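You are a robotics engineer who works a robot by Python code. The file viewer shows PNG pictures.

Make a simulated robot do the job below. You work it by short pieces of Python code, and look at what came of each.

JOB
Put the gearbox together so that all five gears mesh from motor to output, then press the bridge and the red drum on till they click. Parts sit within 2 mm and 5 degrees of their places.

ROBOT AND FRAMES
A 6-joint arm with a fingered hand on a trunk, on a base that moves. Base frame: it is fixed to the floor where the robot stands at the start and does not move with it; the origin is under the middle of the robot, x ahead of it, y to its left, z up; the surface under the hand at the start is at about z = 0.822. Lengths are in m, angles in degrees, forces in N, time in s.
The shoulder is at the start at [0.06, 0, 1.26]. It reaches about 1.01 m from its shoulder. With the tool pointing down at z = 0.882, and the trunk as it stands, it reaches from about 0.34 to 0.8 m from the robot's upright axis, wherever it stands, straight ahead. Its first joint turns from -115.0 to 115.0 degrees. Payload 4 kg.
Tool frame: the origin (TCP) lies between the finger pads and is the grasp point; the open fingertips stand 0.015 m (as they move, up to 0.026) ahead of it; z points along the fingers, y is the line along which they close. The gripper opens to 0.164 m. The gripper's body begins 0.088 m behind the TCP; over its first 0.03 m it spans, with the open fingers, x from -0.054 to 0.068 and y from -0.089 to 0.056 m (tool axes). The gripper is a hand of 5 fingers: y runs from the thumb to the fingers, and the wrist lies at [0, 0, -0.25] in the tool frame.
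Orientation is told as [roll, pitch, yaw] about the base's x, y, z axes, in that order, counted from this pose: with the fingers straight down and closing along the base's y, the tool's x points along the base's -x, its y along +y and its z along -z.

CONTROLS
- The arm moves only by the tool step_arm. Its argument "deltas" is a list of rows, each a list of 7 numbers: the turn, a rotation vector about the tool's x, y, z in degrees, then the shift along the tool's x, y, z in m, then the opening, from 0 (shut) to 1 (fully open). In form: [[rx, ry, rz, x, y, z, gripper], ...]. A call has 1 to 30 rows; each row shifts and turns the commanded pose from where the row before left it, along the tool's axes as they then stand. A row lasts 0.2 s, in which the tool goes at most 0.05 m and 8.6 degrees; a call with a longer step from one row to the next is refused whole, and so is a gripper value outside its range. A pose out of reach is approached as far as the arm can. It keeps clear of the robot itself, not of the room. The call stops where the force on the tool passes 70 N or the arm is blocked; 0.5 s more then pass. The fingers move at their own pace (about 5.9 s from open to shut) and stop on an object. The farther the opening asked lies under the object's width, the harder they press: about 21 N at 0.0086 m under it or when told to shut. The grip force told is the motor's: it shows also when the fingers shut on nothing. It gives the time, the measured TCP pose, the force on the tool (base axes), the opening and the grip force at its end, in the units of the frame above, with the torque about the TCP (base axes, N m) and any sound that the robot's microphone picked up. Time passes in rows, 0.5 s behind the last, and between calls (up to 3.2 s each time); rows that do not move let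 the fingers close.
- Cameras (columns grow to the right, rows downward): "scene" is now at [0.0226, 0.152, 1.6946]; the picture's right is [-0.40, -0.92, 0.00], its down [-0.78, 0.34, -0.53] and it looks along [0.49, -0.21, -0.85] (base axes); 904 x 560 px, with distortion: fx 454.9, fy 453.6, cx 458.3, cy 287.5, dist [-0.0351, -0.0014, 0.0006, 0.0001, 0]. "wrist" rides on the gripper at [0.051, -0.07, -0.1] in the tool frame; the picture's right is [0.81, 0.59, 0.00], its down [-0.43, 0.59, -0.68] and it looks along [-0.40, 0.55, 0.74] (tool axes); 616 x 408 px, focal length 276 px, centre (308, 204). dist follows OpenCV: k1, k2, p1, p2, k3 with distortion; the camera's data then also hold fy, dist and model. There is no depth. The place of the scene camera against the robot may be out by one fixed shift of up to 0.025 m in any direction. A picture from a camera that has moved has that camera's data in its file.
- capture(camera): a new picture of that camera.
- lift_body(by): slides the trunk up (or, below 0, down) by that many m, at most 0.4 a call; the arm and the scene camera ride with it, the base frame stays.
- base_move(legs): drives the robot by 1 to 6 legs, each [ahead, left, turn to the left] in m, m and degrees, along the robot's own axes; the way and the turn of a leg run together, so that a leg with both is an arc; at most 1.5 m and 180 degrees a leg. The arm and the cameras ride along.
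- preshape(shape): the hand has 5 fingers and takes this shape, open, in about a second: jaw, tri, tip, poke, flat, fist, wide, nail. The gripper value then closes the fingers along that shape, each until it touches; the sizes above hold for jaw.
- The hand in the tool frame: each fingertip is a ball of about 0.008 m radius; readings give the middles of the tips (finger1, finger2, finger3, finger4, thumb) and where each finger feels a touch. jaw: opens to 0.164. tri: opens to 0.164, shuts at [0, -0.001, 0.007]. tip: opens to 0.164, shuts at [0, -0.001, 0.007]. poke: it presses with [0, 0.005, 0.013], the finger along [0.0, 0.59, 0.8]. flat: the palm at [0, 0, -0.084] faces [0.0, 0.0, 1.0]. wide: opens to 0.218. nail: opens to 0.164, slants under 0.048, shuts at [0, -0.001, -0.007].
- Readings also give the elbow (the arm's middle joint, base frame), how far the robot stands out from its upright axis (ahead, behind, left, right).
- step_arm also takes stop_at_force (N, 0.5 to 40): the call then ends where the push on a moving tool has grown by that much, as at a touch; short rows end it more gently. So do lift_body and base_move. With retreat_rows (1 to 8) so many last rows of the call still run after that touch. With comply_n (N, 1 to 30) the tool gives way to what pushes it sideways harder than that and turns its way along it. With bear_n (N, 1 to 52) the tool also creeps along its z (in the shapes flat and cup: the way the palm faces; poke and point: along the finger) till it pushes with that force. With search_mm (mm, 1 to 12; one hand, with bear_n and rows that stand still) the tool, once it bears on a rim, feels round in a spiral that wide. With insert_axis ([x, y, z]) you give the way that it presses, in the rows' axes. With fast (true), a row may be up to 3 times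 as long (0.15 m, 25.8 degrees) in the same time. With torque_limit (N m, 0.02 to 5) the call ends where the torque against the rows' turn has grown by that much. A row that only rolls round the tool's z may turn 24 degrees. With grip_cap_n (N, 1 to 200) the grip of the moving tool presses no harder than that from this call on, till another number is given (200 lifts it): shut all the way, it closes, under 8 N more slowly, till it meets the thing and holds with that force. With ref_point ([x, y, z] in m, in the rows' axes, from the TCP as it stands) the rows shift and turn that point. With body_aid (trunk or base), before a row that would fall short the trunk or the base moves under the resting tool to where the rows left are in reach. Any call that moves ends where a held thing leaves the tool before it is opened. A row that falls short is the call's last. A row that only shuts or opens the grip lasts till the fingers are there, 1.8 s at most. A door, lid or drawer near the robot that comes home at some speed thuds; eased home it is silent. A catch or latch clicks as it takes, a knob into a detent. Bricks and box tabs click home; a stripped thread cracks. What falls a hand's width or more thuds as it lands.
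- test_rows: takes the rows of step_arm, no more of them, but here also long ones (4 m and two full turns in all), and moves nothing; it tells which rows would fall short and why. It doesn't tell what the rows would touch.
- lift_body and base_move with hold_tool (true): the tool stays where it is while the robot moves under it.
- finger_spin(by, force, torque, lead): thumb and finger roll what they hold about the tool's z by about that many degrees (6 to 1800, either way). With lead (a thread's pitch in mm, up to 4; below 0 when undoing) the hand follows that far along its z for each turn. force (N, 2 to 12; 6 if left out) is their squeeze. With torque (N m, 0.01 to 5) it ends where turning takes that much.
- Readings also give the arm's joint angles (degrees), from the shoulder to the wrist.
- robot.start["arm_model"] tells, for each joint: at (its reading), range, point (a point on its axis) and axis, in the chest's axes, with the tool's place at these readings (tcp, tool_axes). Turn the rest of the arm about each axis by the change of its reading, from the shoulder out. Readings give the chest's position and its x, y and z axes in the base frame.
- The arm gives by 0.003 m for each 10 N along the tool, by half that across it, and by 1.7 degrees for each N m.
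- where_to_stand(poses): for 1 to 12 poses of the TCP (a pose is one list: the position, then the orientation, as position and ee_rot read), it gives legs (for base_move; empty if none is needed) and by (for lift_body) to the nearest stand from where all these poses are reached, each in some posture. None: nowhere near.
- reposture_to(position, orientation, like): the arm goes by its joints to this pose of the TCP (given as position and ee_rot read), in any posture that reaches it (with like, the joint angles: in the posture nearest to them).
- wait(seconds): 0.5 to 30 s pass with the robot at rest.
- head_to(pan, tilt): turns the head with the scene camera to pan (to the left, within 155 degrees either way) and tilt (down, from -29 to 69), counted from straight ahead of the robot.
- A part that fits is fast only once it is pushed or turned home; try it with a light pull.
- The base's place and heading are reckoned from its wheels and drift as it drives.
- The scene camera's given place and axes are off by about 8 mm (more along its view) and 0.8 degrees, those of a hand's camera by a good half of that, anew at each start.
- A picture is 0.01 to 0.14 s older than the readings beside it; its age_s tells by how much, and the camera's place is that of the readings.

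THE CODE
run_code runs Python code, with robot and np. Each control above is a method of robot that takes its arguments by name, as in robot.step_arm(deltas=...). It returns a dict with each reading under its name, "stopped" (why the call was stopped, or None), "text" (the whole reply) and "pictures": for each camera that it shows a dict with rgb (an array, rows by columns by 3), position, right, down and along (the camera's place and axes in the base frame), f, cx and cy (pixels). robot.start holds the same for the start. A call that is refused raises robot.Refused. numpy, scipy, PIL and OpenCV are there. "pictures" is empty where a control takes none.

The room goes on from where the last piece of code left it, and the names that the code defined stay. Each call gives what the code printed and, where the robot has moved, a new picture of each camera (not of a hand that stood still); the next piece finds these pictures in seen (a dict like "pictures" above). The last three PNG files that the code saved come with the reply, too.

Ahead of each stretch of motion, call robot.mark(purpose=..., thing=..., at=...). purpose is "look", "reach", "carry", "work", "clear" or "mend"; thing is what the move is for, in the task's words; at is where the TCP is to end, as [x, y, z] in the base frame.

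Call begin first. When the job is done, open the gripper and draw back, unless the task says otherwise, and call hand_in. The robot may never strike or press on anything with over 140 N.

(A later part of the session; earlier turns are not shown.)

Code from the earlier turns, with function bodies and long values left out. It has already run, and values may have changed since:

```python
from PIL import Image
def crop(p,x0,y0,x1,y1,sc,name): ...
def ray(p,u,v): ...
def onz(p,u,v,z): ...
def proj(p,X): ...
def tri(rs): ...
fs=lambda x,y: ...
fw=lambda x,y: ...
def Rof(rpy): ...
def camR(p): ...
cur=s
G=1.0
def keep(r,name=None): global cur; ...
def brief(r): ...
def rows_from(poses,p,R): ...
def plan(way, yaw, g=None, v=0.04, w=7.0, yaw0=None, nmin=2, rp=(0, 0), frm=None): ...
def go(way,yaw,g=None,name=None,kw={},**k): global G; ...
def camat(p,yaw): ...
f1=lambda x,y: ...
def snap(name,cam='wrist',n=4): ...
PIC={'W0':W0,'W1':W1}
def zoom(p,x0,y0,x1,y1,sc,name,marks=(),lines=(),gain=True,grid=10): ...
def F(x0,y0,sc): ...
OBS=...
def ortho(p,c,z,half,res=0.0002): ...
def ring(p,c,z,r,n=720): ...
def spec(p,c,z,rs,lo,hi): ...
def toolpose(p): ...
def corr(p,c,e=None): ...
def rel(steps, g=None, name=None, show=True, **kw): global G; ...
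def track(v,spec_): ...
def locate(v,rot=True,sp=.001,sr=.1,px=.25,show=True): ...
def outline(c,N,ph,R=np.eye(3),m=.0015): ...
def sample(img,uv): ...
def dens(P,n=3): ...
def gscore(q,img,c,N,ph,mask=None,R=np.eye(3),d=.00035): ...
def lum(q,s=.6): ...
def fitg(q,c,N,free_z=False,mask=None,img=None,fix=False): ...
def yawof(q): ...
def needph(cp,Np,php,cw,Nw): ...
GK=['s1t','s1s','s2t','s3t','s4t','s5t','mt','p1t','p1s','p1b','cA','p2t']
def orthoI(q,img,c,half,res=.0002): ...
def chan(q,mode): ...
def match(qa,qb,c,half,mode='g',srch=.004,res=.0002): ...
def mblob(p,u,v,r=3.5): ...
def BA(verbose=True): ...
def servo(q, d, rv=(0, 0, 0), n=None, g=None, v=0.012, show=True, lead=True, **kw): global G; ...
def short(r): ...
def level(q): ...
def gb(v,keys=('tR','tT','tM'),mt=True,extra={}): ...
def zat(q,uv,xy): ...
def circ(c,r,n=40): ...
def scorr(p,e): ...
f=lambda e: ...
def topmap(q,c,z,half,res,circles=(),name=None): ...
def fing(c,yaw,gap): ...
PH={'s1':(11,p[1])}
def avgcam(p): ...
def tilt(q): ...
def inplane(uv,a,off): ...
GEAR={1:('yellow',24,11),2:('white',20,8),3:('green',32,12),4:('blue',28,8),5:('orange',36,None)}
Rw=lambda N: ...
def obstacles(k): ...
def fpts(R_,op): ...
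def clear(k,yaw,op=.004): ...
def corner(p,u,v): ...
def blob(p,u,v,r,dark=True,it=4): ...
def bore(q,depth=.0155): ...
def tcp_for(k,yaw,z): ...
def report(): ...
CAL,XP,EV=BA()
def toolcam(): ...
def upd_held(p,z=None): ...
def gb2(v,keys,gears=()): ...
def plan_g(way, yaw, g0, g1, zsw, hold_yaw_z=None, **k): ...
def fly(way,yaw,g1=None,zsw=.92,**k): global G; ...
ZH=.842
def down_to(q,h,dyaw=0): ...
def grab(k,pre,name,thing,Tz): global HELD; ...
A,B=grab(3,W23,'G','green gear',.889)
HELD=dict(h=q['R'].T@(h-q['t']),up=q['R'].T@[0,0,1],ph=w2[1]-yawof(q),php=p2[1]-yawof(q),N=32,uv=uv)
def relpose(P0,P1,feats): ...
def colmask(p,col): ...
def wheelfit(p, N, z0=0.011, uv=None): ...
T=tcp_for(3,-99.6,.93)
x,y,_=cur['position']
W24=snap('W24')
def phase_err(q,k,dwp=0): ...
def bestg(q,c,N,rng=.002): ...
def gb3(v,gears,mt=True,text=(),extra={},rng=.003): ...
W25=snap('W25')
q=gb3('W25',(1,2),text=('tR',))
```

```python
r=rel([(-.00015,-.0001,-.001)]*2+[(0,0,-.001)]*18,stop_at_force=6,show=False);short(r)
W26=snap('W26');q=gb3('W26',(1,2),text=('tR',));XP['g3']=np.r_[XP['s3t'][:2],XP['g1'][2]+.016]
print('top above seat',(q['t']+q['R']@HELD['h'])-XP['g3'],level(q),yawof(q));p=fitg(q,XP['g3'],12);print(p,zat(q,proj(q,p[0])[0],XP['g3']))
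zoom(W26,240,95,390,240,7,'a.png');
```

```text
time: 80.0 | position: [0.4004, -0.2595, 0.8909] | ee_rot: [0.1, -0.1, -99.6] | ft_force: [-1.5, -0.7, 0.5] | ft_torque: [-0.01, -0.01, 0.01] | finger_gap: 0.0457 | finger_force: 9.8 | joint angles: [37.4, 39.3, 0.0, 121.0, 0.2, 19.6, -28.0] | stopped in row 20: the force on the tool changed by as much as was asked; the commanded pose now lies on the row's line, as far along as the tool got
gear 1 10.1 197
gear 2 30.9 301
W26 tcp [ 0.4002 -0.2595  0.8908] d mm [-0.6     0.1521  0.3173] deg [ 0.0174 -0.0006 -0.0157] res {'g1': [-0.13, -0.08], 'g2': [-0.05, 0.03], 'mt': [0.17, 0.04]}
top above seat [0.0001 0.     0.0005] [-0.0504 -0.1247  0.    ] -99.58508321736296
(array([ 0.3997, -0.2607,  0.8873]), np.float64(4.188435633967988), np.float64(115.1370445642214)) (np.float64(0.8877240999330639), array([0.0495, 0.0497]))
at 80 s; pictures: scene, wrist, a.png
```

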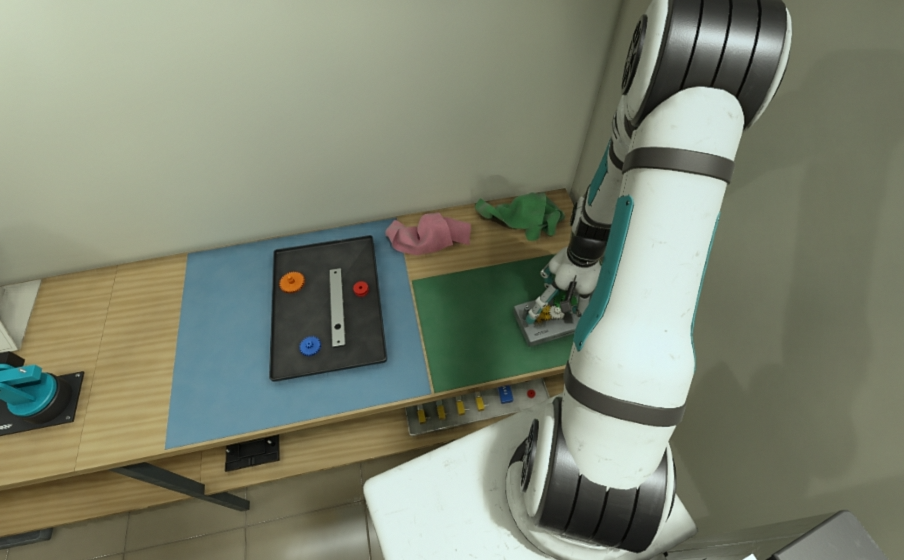

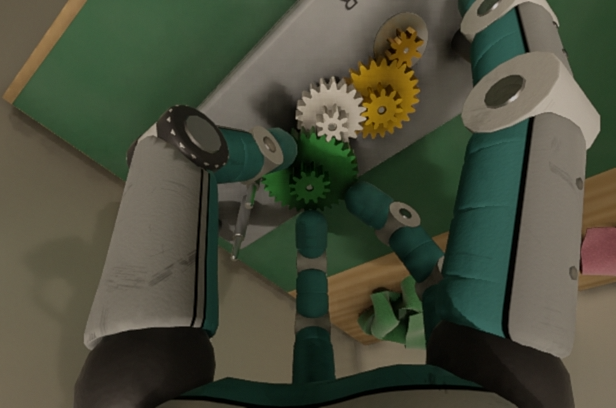

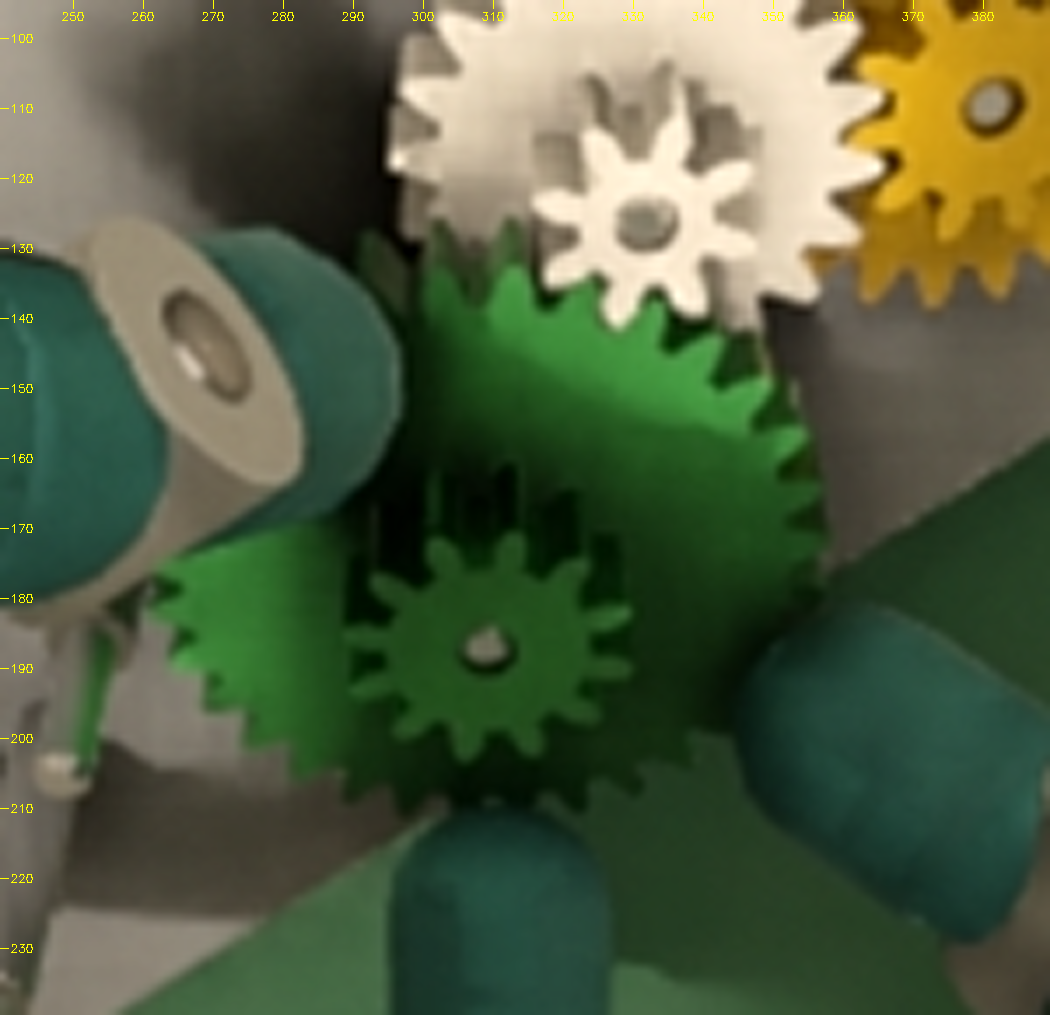

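```python
robot.mark(purpose='clear',thing='green gear',at=[0.400,-0.26,0.94])
r=rel([(0,0,.0005)]+[(0,0,0)]*2,g=0.058/0.164,show=False);short(r)
W27=snap('W27');q=gb3('W27',(1,2));p=fitg(q,XP['g3'],12);PH['s3']=(12,p[1]);print(p,zat(q,proj(q,p[0])[0],XP['g3']))
zoom(W27,240,95,390,240,6,'a.png');
if cur['finger_gap']>0.055 and cur['finger_force']<2:
    robot.mark(purpose='reach',thing='blue gear',at=[0.542,0.267,0.843])
    x,y,_=cur['position']
    fly([[x,y,0.935],[x+.004,y+.008,0.965],[0.538,0.25,0.95],[0.542,0.267,0.875]],-104,0.058/0.164,v=0.03)
    W28=snap('W28');zoom(W28,255,95,395,235,7,'b.png');
```

```text
time: 81.7 | position: [0.4005, -0.2595, 0.8907] | ee_rot: [0.2, -0.1, -99.6] | ft_force: [-0.4, 0.4, -0.9] | mean force: [-0.26, -0.3, -0.11] | ft_torque: [0.02, -0.04, 0.01] | finger_gap: 0.0586 | finger_force: 0.1 | joint angles: [37.4, 39.3, 0.0, 121.0, 0.3, 19.6, -28.1]
gear 1 10.1 217
gear 2 30.7 329
W27 tcp [ 0.4005 -0.2595  0.8902] d mm [-0.4285  0.0674 -0.0265] deg [ 0.0142 -0.0048 -0.0204] res {'g1': [-0.06, -0.13], 'g2': [-0.08, 0.01], 'mt': [0.14, 0.1]}
(array([ 0.3996, -0.2607,  0.8873]), np.float64(4.672215764859202), np.float64(115.5911116408646)) (np.float64(0.8876605734317713), array([0.0268, 0.0268]))
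time: 87.6 | position: [0.5426, 0.2677, 0.8765] | ee_rot: [0.3, 0.0, -104.1] | ft_force: [0.8, 0.1, 0.3] | ft_torque: [-0.01, 0.01, -0.02] | finger_gap: 0.0586 | finger_force: 0.1 | joint angles: [-28.9, 51.3, 0.0, 96.5, -0.1, 31.8, 43.0]
at 88 s; pictures: scene, wrist, a.png, b.png
```

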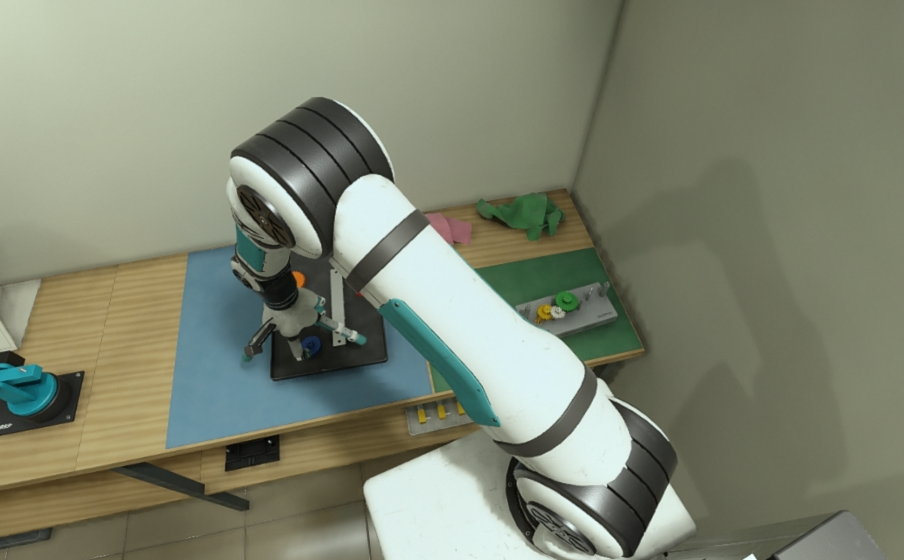

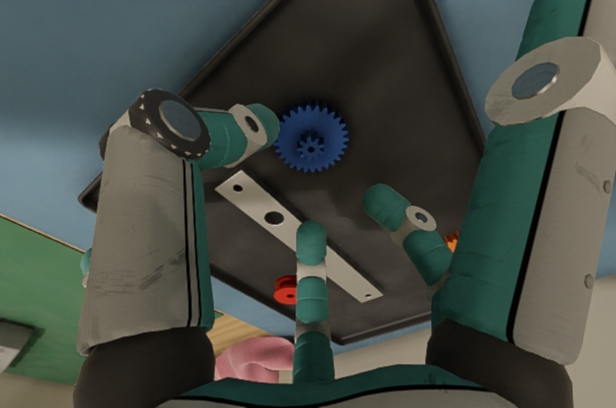

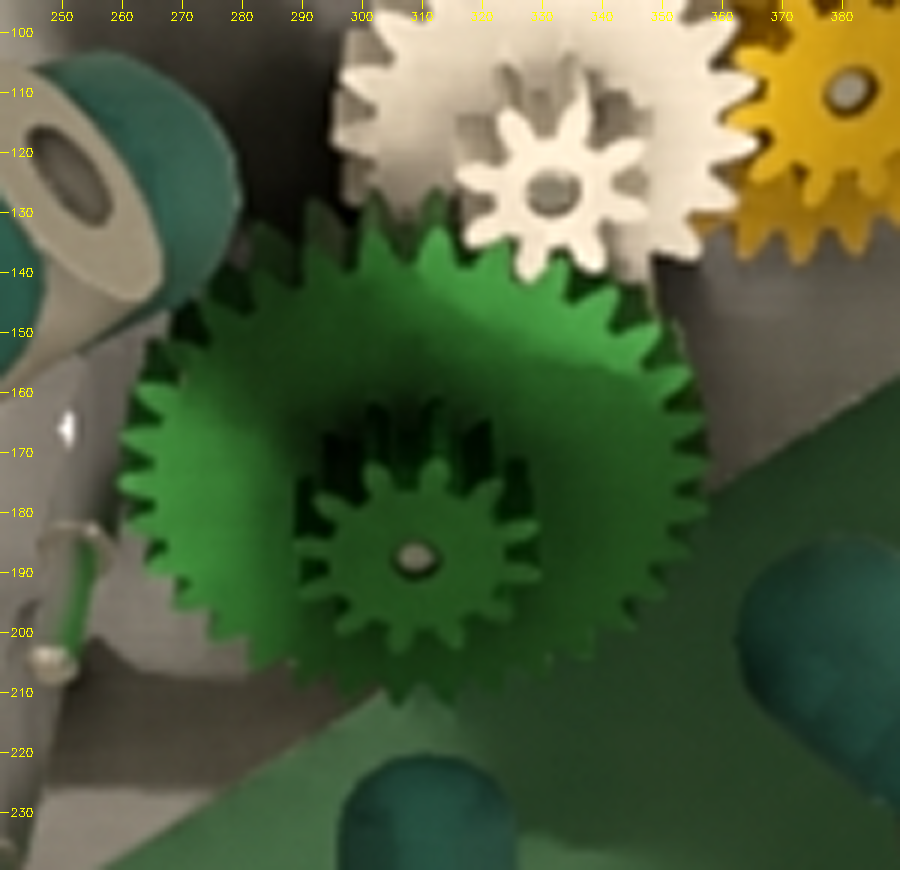

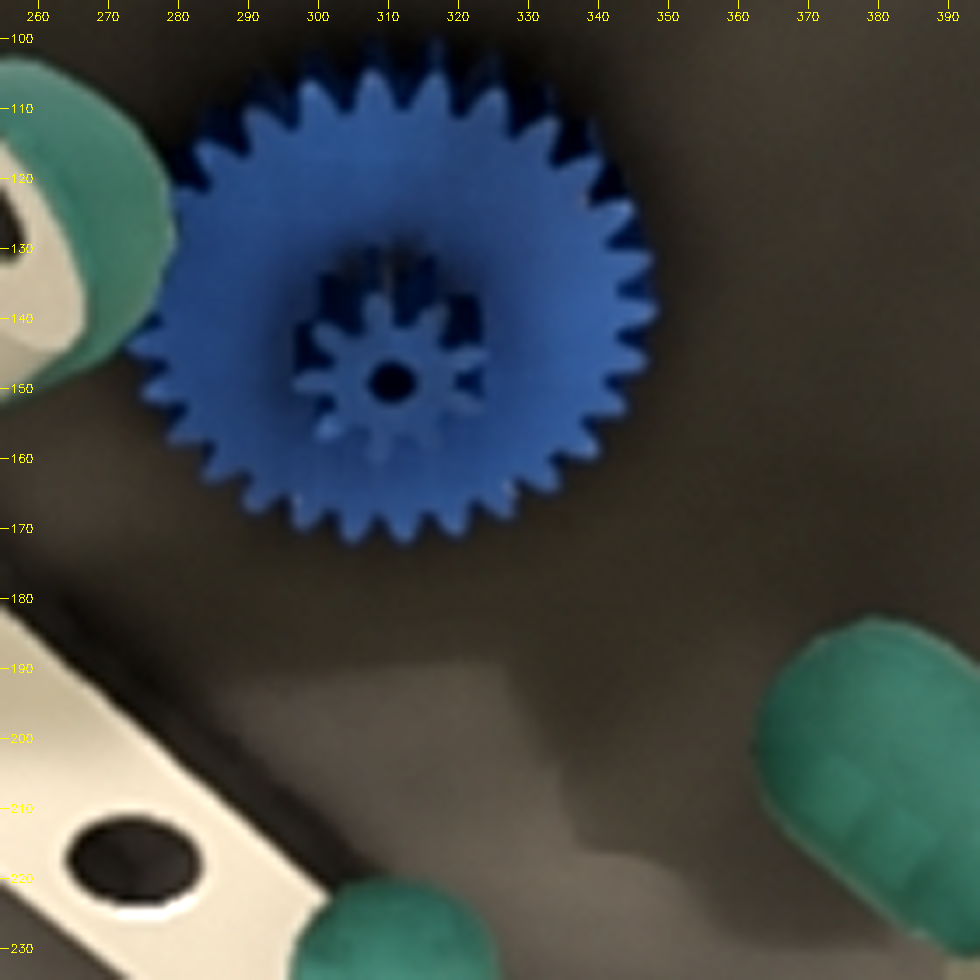

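```python
GEAR[4]=('blue',28,9)
q=avgcam(W28);uv=blob(W28,310.6,149.2,5.5);h=onz(q,*uv,ZH);print(h,q['t'],fitg(q,h,9),fitg(q,h,8)[2],fitg(q,h-[0,0,.009],28))
down_to(q,h)
W29=snap('W29');q=avgcam(W29);uv=blob(W29,*proj(q,h)[0],7);h=onz(q,*uv,ZH);print(uv,h-q['t'],q['t'])
w=fitg(q,h-[0,0,.009],28);p=fitg(q,h,9);print(w,p,yawof(q))
ph=needph(XP['g3'],12,PH['s3'][1],XP['s4t'],28);print(ph,[round(ph-(w[1]-yawof(q))+360/28*i,1) for i in range(-6,-1)])
assert np.linalg.norm((h-q['t'])[:2])<.003 and q['t'][2]<.8445
A,B=grab(4,W29,'B','blue gear',.898)
qa=avgcam(W29);fe=[(tuple(proj(qa,XP[k])[0]),.834,hf) for k,hf in(('h2',.006),('hb',.009),('h1',.009),('bc1',.005),('bc2',.005))]
q=relpose(W29,A,fe)
uv=blob(A,311,188,6);h=onz(q,*uv,ZH);w2=fitg(q,h-[0,0,.009],28,fix=True);p2=fitg(q,h,9);print(uv,w2,p2,q['R'].T@(h-q['t']))
HELD=dict(h=q['R'].T@(h-q['t']),up=q['R'].T@[0,0,1],ph=w2[1]-yawof(q),php=p2[1]-yawof(q),N=28,uv=uv);upd_held(B)
print([round(ph-HELD['ph']+360/28*i,1) for i in range(-6,-1)])
for v in('W29','Ba','Bb'):print(v,wheelfit(PIC[v],28))
Image.fromarray(np.hstack([zoom(A,250,115,380,230,6,None,lines=[proj(q,outline(w2[0],28,w2[1])),proj(q,outline(p2[0],9,p2[1]))]),zoom(B,250,115,380,230,6,None)])).save('a.png')
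```

```text
[0.5419 0.2679 0.842 ] [0.543  0.2666 0.8769] (array([0.5419, 0.268 , 0.842 ]), np.float64(19.82798173832239), np.float64(73.90722042755742)) 49.415453205395984 (array([0.5421, 0.2678, 0.833 ]), np.float64(5.00657488511252), np.float64(316.2683324421664))
time: 88.7 | position: [0.5418, 0.2671, 0.8441] | ee_rot: [0.2, 0.0, -104.1] | ft_force: [-0.4, 0.0, 0.1] | ft_torque: [0.01, 0.0, 0.0] | finger_gap: 0.0586 | finger_force: 0.1 | joint angles: [-29.0, 55.4, 0.0, 94.7, -0.1, 29.6, 43.1]
time: 90.4 | position: [0.5413, 0.2684, 0.8418] | ee_rot: [0.3, 0.0, -104.1] | ft_force: [-0.7, -0.1, 1.0] | ft_torque: [-0.02, 0.01, 0.01] | finger_gap: 0.0579 | finger_force: 0.1 | joint angles: [-29.1, 55.9, 0.0, 94.5, -0.1, 29.4, 43.2] | stopped in row 6: the force on the tool changed by as much as was asked; the commanded pose now lies on the row's line, as far along as the tool got
(312.0553245651252, 190.84989393296559) [-0.0004  0.0006  0.0004] [0.5413 0.2677 0.8416]
(array([0.5412, 0.268 , 0.833 ]), np.float64(5.0520741222691035), np.float64(391.125272736793)) (array([0.5409, 0.2683, 0.842 ]), np.float64(19.925046690465475), np.float64(100.61075709194634)) -103.97018716882394
4.764219760666659 [np.float64(-181.4), np.float64(-168.5), np.float64(-155.7), np.float64(-142.8), np.float64(-130.0)]
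time: 92.3 | position: [0.5442, 0.2686, 0.8452] | ee_rot: [-0.1, 0.1, -104.0] | ft_force: [-0.7, 0.7, 5.1] | mean force: [-0.47, 0.0, 2.99] | ft_torque: [-0.04, -0.1, -0.03] | finger_gap: 0.0395 | finger_force: 9.9 | joint angles: [-28.8, 55.7, 0.0, 94.3, 0.6, 29.8, 42.4]
time: 93.4 | position: [0.5425, 0.2659, 0.8633] | ee_rot: [-0.2, 0.1, -104.0] | ft_force: [0.9, 0.5, 0.6] | ft_torque: [0.02, -0.02, 0.0] | finger_gap: 0.0395 | finger_force: 10.2 | joint angles: [-28.8, 53.0, 0.0, 95.6, 0.6, 31.3, 42.3]
n 3 shift [0.0009 0.0002 0.0025] [ 0.0404  0.3219 -0.0458] [-0.08  0.03  0.19 -0.04 -0.03  0.  ]
(309.9906989593885, 187.78368173864993) (array([0.5412, 0.2677, 0.833 ]), np.float64(4.920624192935878), np.float64(180.3334991665002)) (array([0.5412, 0.2677, 0.842 ]), np.float64(20.406037674929088), np.float64(114.40293026645226)) [-0.0004 -0.0009  0.0021]
held (310.5658178679327, 188.72766508416055) [-0.0005 -0.0003  0.0021]
[np.float64(-181.3), np.float64(-168.5), np.float64(-155.6), np.float64(-142.7), np.float64(-129.9)]
W29 (array([ 0.0007, -0.0008,  0.0075]), np.float64(6.143811375386198), np.float64(282.8353606244698))
Ba (array([-0.0002, -0.0013,  0.0099]), np.float64(6.587905804296559), np.float64(155.70756379870434))
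Bb (array([ 0.    , -0.0015,  0.0087]), np.float64(5.911800070103058), np.float64(83.9746393632954))
at 93 s; pictures: scene, wrist, a.png
```

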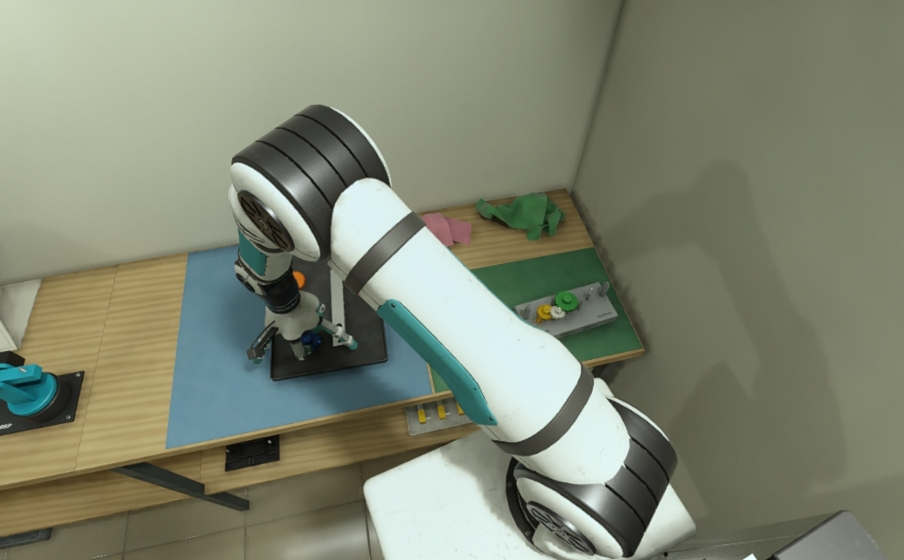

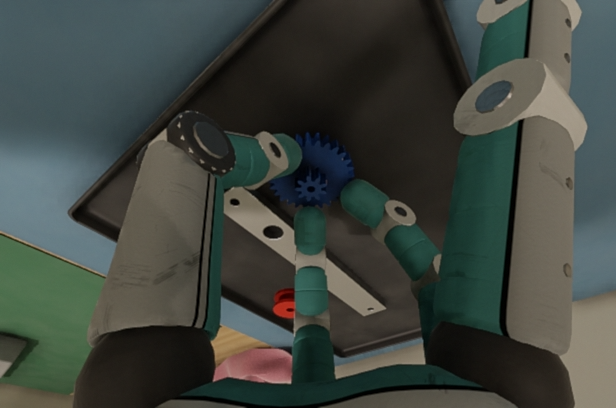

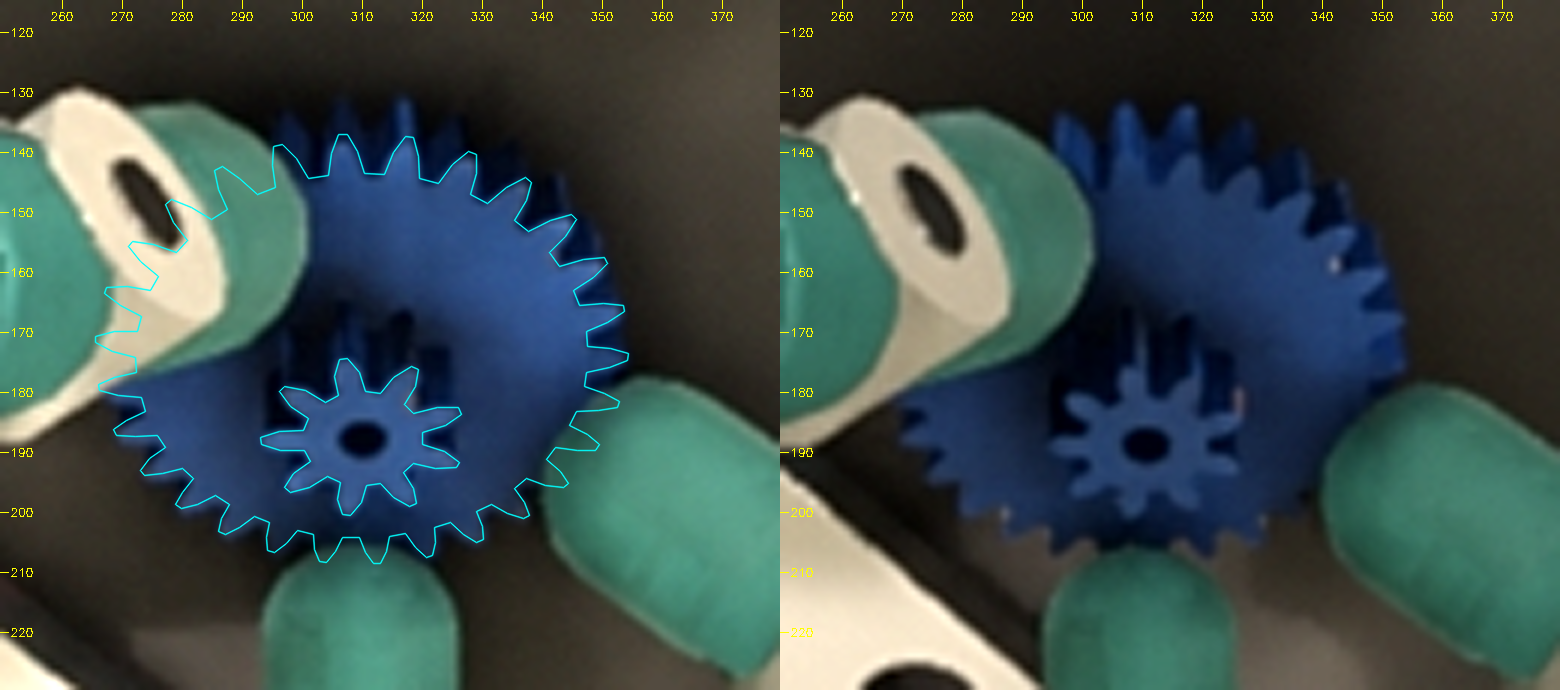

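```python
upd_held(B,.0024)
T=tcp_for(4,-155.8,.932);x,y,_=cur['position']
fly([[x-.004,y-.01,0.96],[T[0]+.003,T[1]+.008,0.962],T],-155.8,zsw=.88,v=0.03)
W30=snap('W30');upd_held(W30)
q=gb3('W30',(3,2),mt=False);print(XP['s4t']-bore(q),level(q),yawof(q));pe=phase_err(q,4)
zoom(W30,220,0,460,260,4,'a.png',marks=proj(q,np.array([XP[k] for k in GK+['g1','g2','g3','p2s'] if k in XP])));
```

```text
held (310.5658178679327, 188.72766508416055) [-0.0007 -0.0001  0.0024]
time: 99.3 | position: [0.3786, -0.2828, 0.9295] | ee_rot: [-0.4, 0.1, -155.8] | ft_force: [0.2, 0.1, -0.4] | ft_torque: [-0.02, -0.03, -0.02] | finger_gap: 0.0393 | finger_force: 10.0 | joint angles: [41.6, 33.1, 0.0, 122.7, 0.6, 24.4, 23.6]
held (310.5649450268473, 188.83635898747121) [-0.0007 -0.      0.0024]
gear 3 4.8 161
gear 2 31.2 151
W30 tcp [ 0.3809 -0.2826  0.9298] d mm [ 2.2956 -0.6467  0.4604] deg [-0.0031 -0.0193 -0.0358] res {'g3': [-0.09, 0.14], 'g2': [0.13, -0.11]}
[ 0.0018 -0.0019 -0.0182] [-0.3279 -0.0098  0.    ] -155.62051111208802
phase err -0.035627874989172525 pinion turned in hand -0.19363964365474828
at 99 s; pictures: scene, wrist, a.png
```

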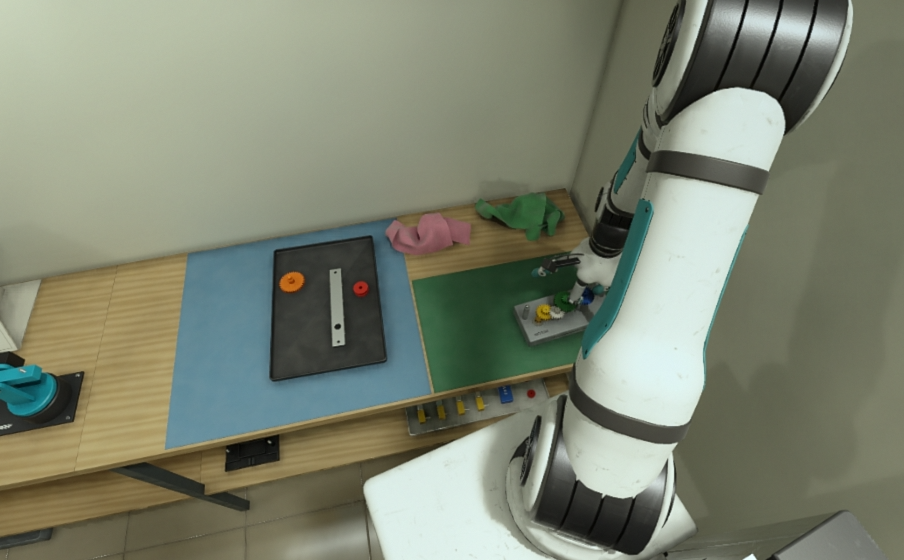

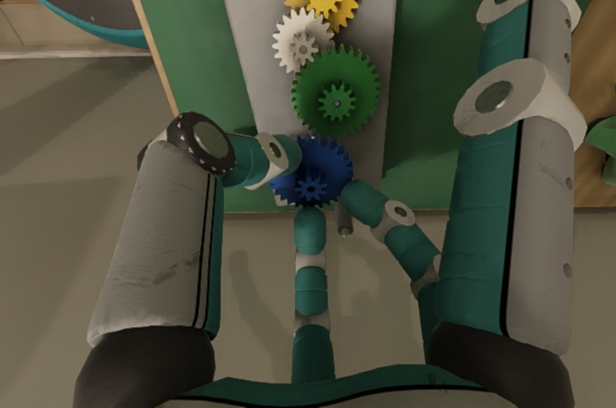

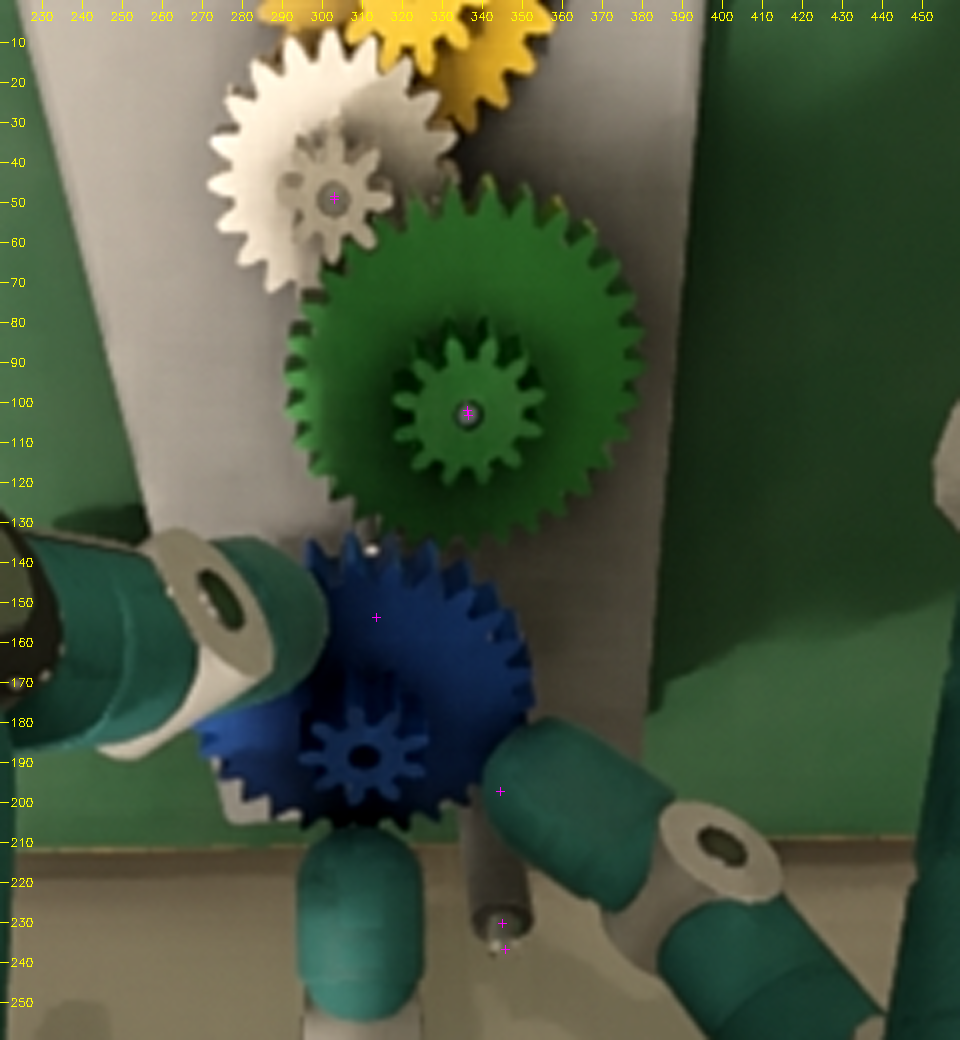

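```python
servo(q,XP['s4t']+[0,0,.003]-bore(q),level(q)*.6,v=.006)
W31=snap('W31');upd_held(W31)
q=gb3('W31',(3,2),mt=False);print(XP['s4t']-bore(q),level(q),yawof(q));phase_err(q,4)
zoom(W31,220,20,460,280,4,'a.png',marks=proj(q,np.array([XP[k] for k in GK+['g1','g2','g3','p2s'] if k in XP])));
```

```text
time: 100.4 | position: [0.3816, -0.2833, 0.9159] | ee_rot: [-0.1, 0.3, -156.2] | ft_force: [0.8, 0.3, -0.4] | ft_torque: [-0.03, 0.02, -0.02] | finger_gap: 0.0393 | finger_force: 10.3 | joint angles: [41.7, 35.4, 0.0, 122.0, 1.0, 22.5, 23.6]
held (310.5584078827952, 188.85466096201213) [-0.0007 -0.      0.0024]
gear 3 4.8 132
gear 2 30.9 176
W31 tcp [ 0.3826 -0.284   0.9157] d mm [ 1.9455  0.3308 -0.7927] deg [-0.0037 -0.0143 -0.0364] res {'g3': [-0.18, 0.02], 'g2': [0.21, -0.04]}
[ 0.0001 -0.0003 -0.0042] [-0.058   0.3467  0.    ] -156.08432815532356
phase err 0.44372661640898237 pinion turned in hand -0.3409883098130848
at 100 s; pictures: scene, wrist, a.png
```

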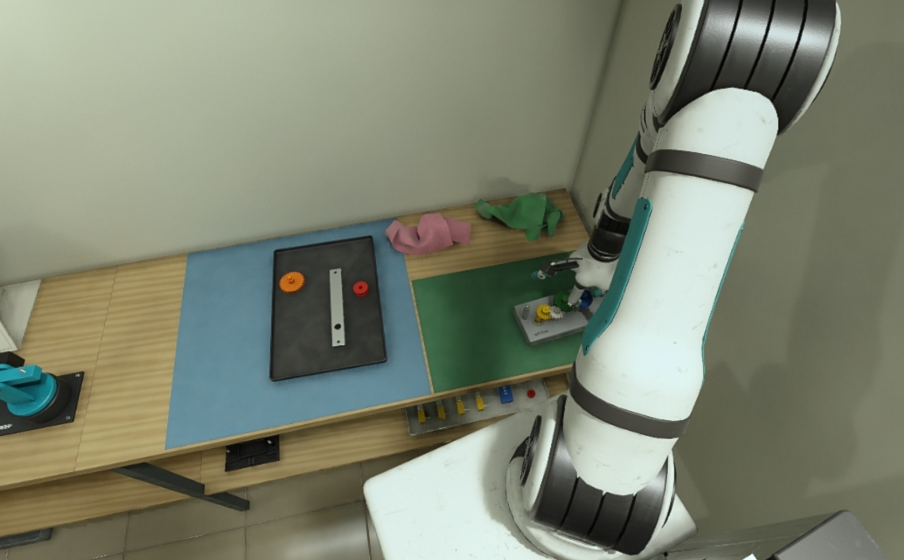

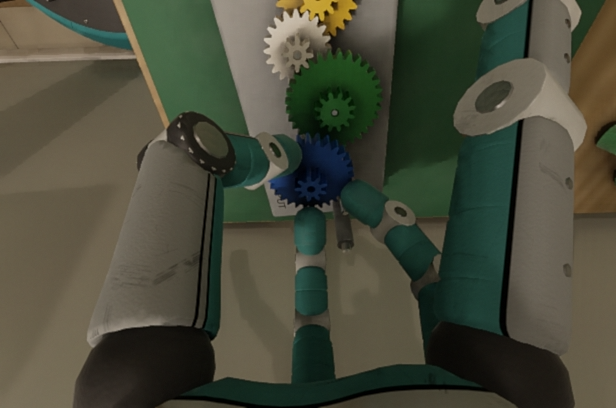

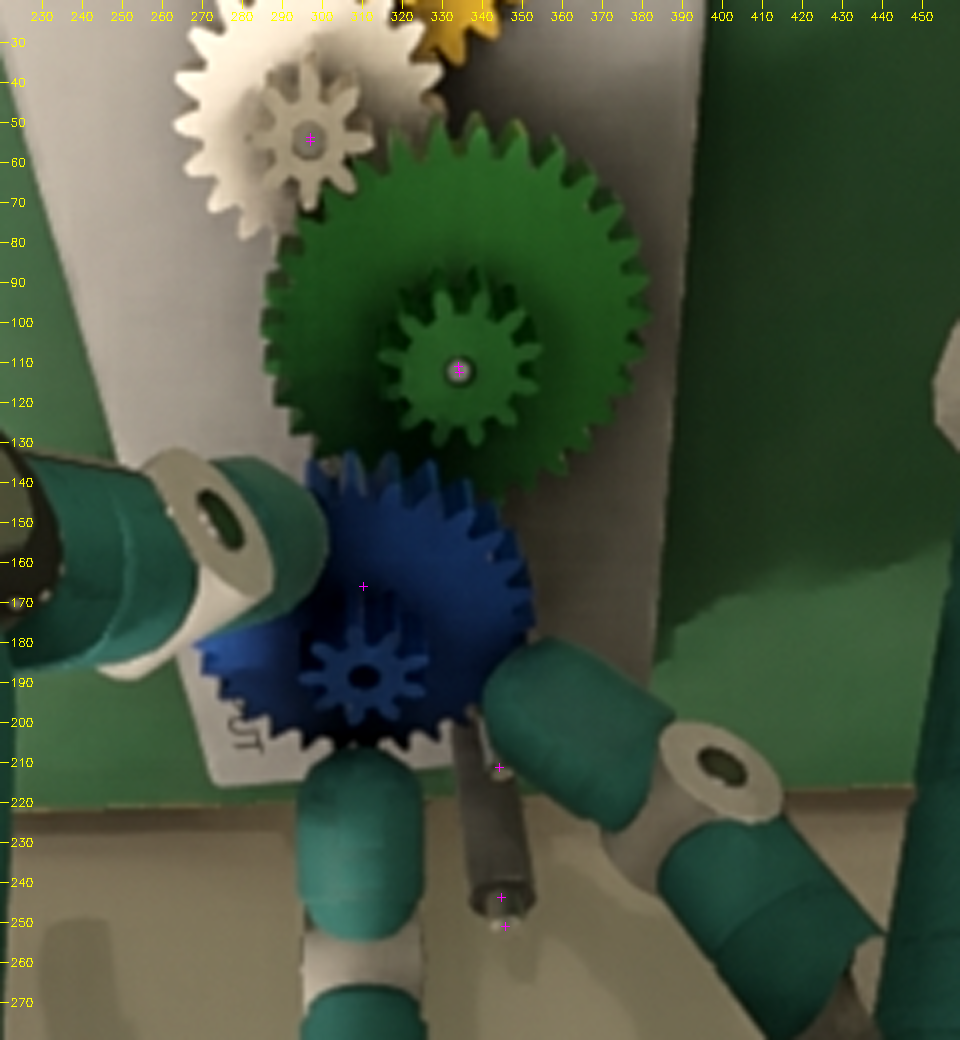

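```python
r=rel([(0,-.0002,-.0013,.25)]*2+[(0,0,-.001)]*19,stop_at_force=6,show=False);short(r)
W32=snap('W32');q=gb3('W32',(3,2),mt=False);XP['g4']=np.r_[XP['s4t'][:2],XP['g1'][2]+.024]
print('top above seat',(q['t']+q['R']@HELD['h'])-XP['g4'],level(q),yawof(q));p=fitg(q,XP['g4'],9);print(p,zat(q,proj(q,p[0])[0],XP['g4']))
zoom(W32,240,95,390,240,7,'a.png');
```

```text
time: 105.2 | position: [0.3822, -0.2841, 0.8967] | ee_rot: [0.1, -0.1, -155.7] | ft_force: [0.4, 0.5, -0.9] | ft_torque: [0.04, -0.03, -0.04] | finger_gap: 0.0395 | finger_force: 10.1 | joint angles: [41.4, 38.2, 0.0, 121.2, -0.3, 20.4, 24.6] | stopped in row 21: the force on the tool changed by as much as was asked; the commanded pose now lies on the row's line, as far along as the tool got
gear 3 4.7 157
gear 2 30.9 282
W32 tcp [ 0.3828 -0.285   0.8973] d mm [ 1.9273  0.6957 -0.2307] deg [-0.0011 -0.0075 -0.022 ] res {'g3': [-0.05, 0.04], 'g2': [0.07, -0.06]}
top above seat [ 0.0001 -0.0006 -0.0004] [ 0.3875  0.09   -0.    ] -155.74905406441331
(array([ 0.3821, -0.2848,  0.8953]), np.float64(8.294287558656192), np.float64(87.74819035869596)) (np.float64(0.8955742926851912), array([ 0.0972, -0.0183]))
at 105 s; pictures: scene, wrist, a.png
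```

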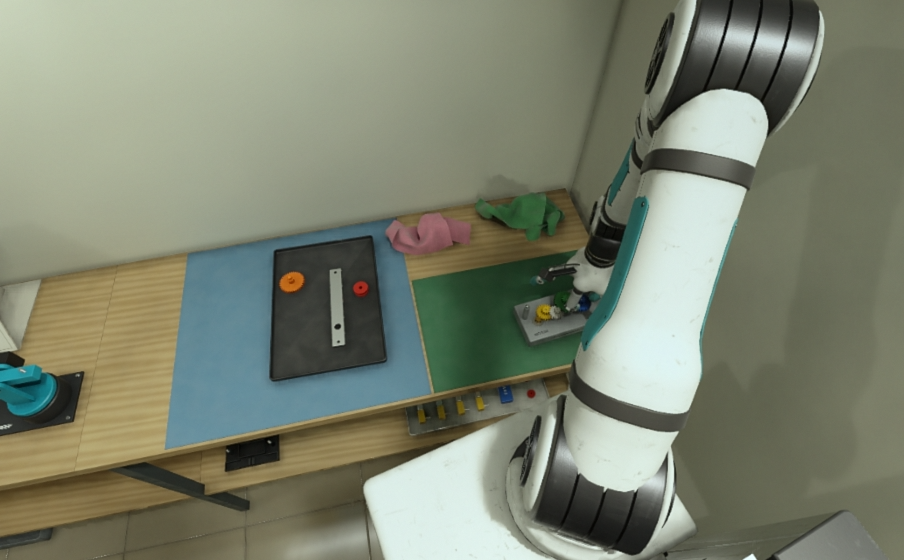

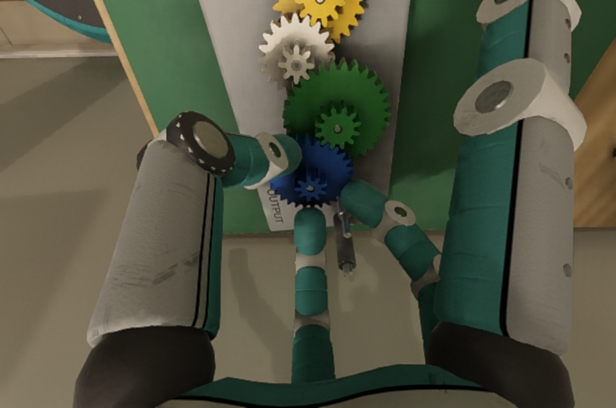

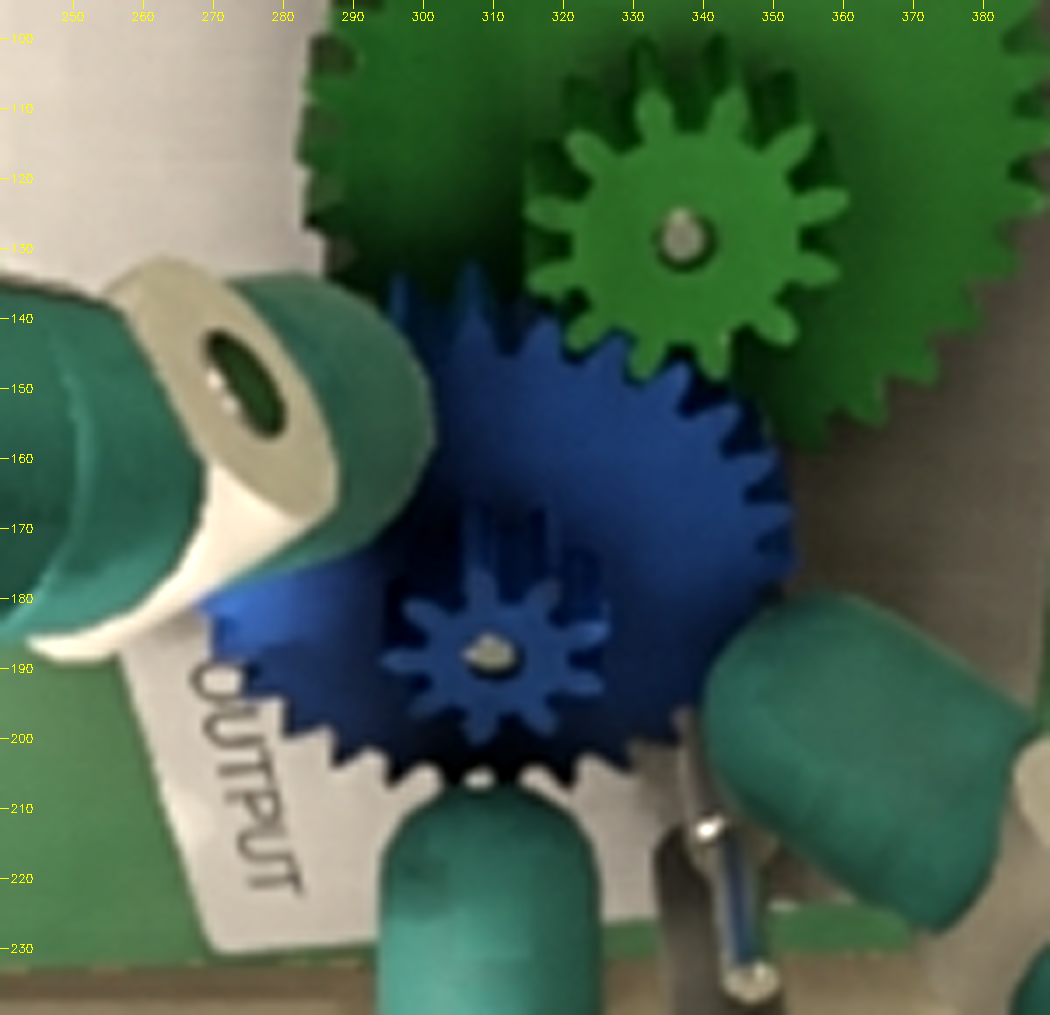

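```python
robot.mark(purpose='clear',thing='blue gear',at=[0.382,-0.284,0.95])
r=rel([(0,0,.0005)]+[(0,0,0)]*2,g=0.052/0.164,show=False);short(r)
W33=snap('W33');q=gb3('W33',(3,2),mt=False,text=('tU',));p=fitg(q,XP['g4'],9);PH['s4']=(9,p[1]);print(p,zat(q,proj(q,p[0])[0],XP['g4']))
OBS['W33']['g4']=tuple(proj(q,p[0])[0])
zoom(W33,250,120,390,280,7,'a.png',marks=proj(q,np.array([XP[k] for k in('s5t','s5s','p2t','p2s')])));
if cur['finger_gap']>0.049 and cur['finger_force']<2:
    robot.mark(purpose='reach',thing='orange output gear',at=[0.717,0.268,0.843])
    x,y,_=cur['position'];way=[[x,y,0.94],[x+.004,y+.008,0.97],[0.705,0.25,0.95],[0.717,0.268,0.88]]
    t=robot.test_rows(deltas=plan_g(way,-128,G,G,.92,v=.03))['text'];print(t[:200]);assert t.startswith('every')
    fly(way,-128,0.069/0.164,v=0.03)
    W34=snap('W34');zoom(W34,245,85,385,225,7,'b.png');
```

```text
time: 106.5 | position: [0.3822, -0.2841, 0.8966] | ee_rot: [0.1, -0.1, -155.7] | ft_force: [0.4, 0.1, 0.2] | mean force: [0.41, 0.1, -0.31] | ft_torque: [0.01, 0.0, 0.02] | finger_gap: 0.0529 | finger_force: 0.1 | joint angles: [41.4, 38.2, 0.0, 121.1, -0.3, 20.4, 24.6]
gear 3 4.7 172
gear 2 30.9 257
W33 tcp [ 0.3828 -0.285   0.8973] d mm [ 1.943   0.7556 -0.2905] deg [-0.0015 -0.0079 -0.0238] res {'g3': [-0.06, 0.04], 'g2': [0.08, -0.06]}
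(array([ 0.3819, -0.2847,  0.8953]), np.float64(8.178932149436484), np.float64(77.20955135054116)) (np.float64(0.8954522664749153), array([-0.1071,  0.0204]))
every row is in reach
fingertips at the last pose, as now bent (base frame): [[0.752, 0.373, 0.888], [0.748, 0.268, 0.876], [0.723, 0.237, 0.877], [0.617, 0.202, 0.893], [0.687, 0.29, 0.877]]
time: 113.0 | position: [0.7148, 0.2674, 0.8828] | ee_rot: [0.2, 0.2, -128.1] | ft_force: [0.9, -0.3, 0.1] | ft_torque: [-0.02, -0.02, 0.0] | finger_gap: 0.0697 | finger_force: 0.1 | joint angles: [-22.3, 72.0, 0.0, 52.2, -0.2, 55.2, 60.4]
at 113 s; pictures: scene, wrist, a.png, b.png
```

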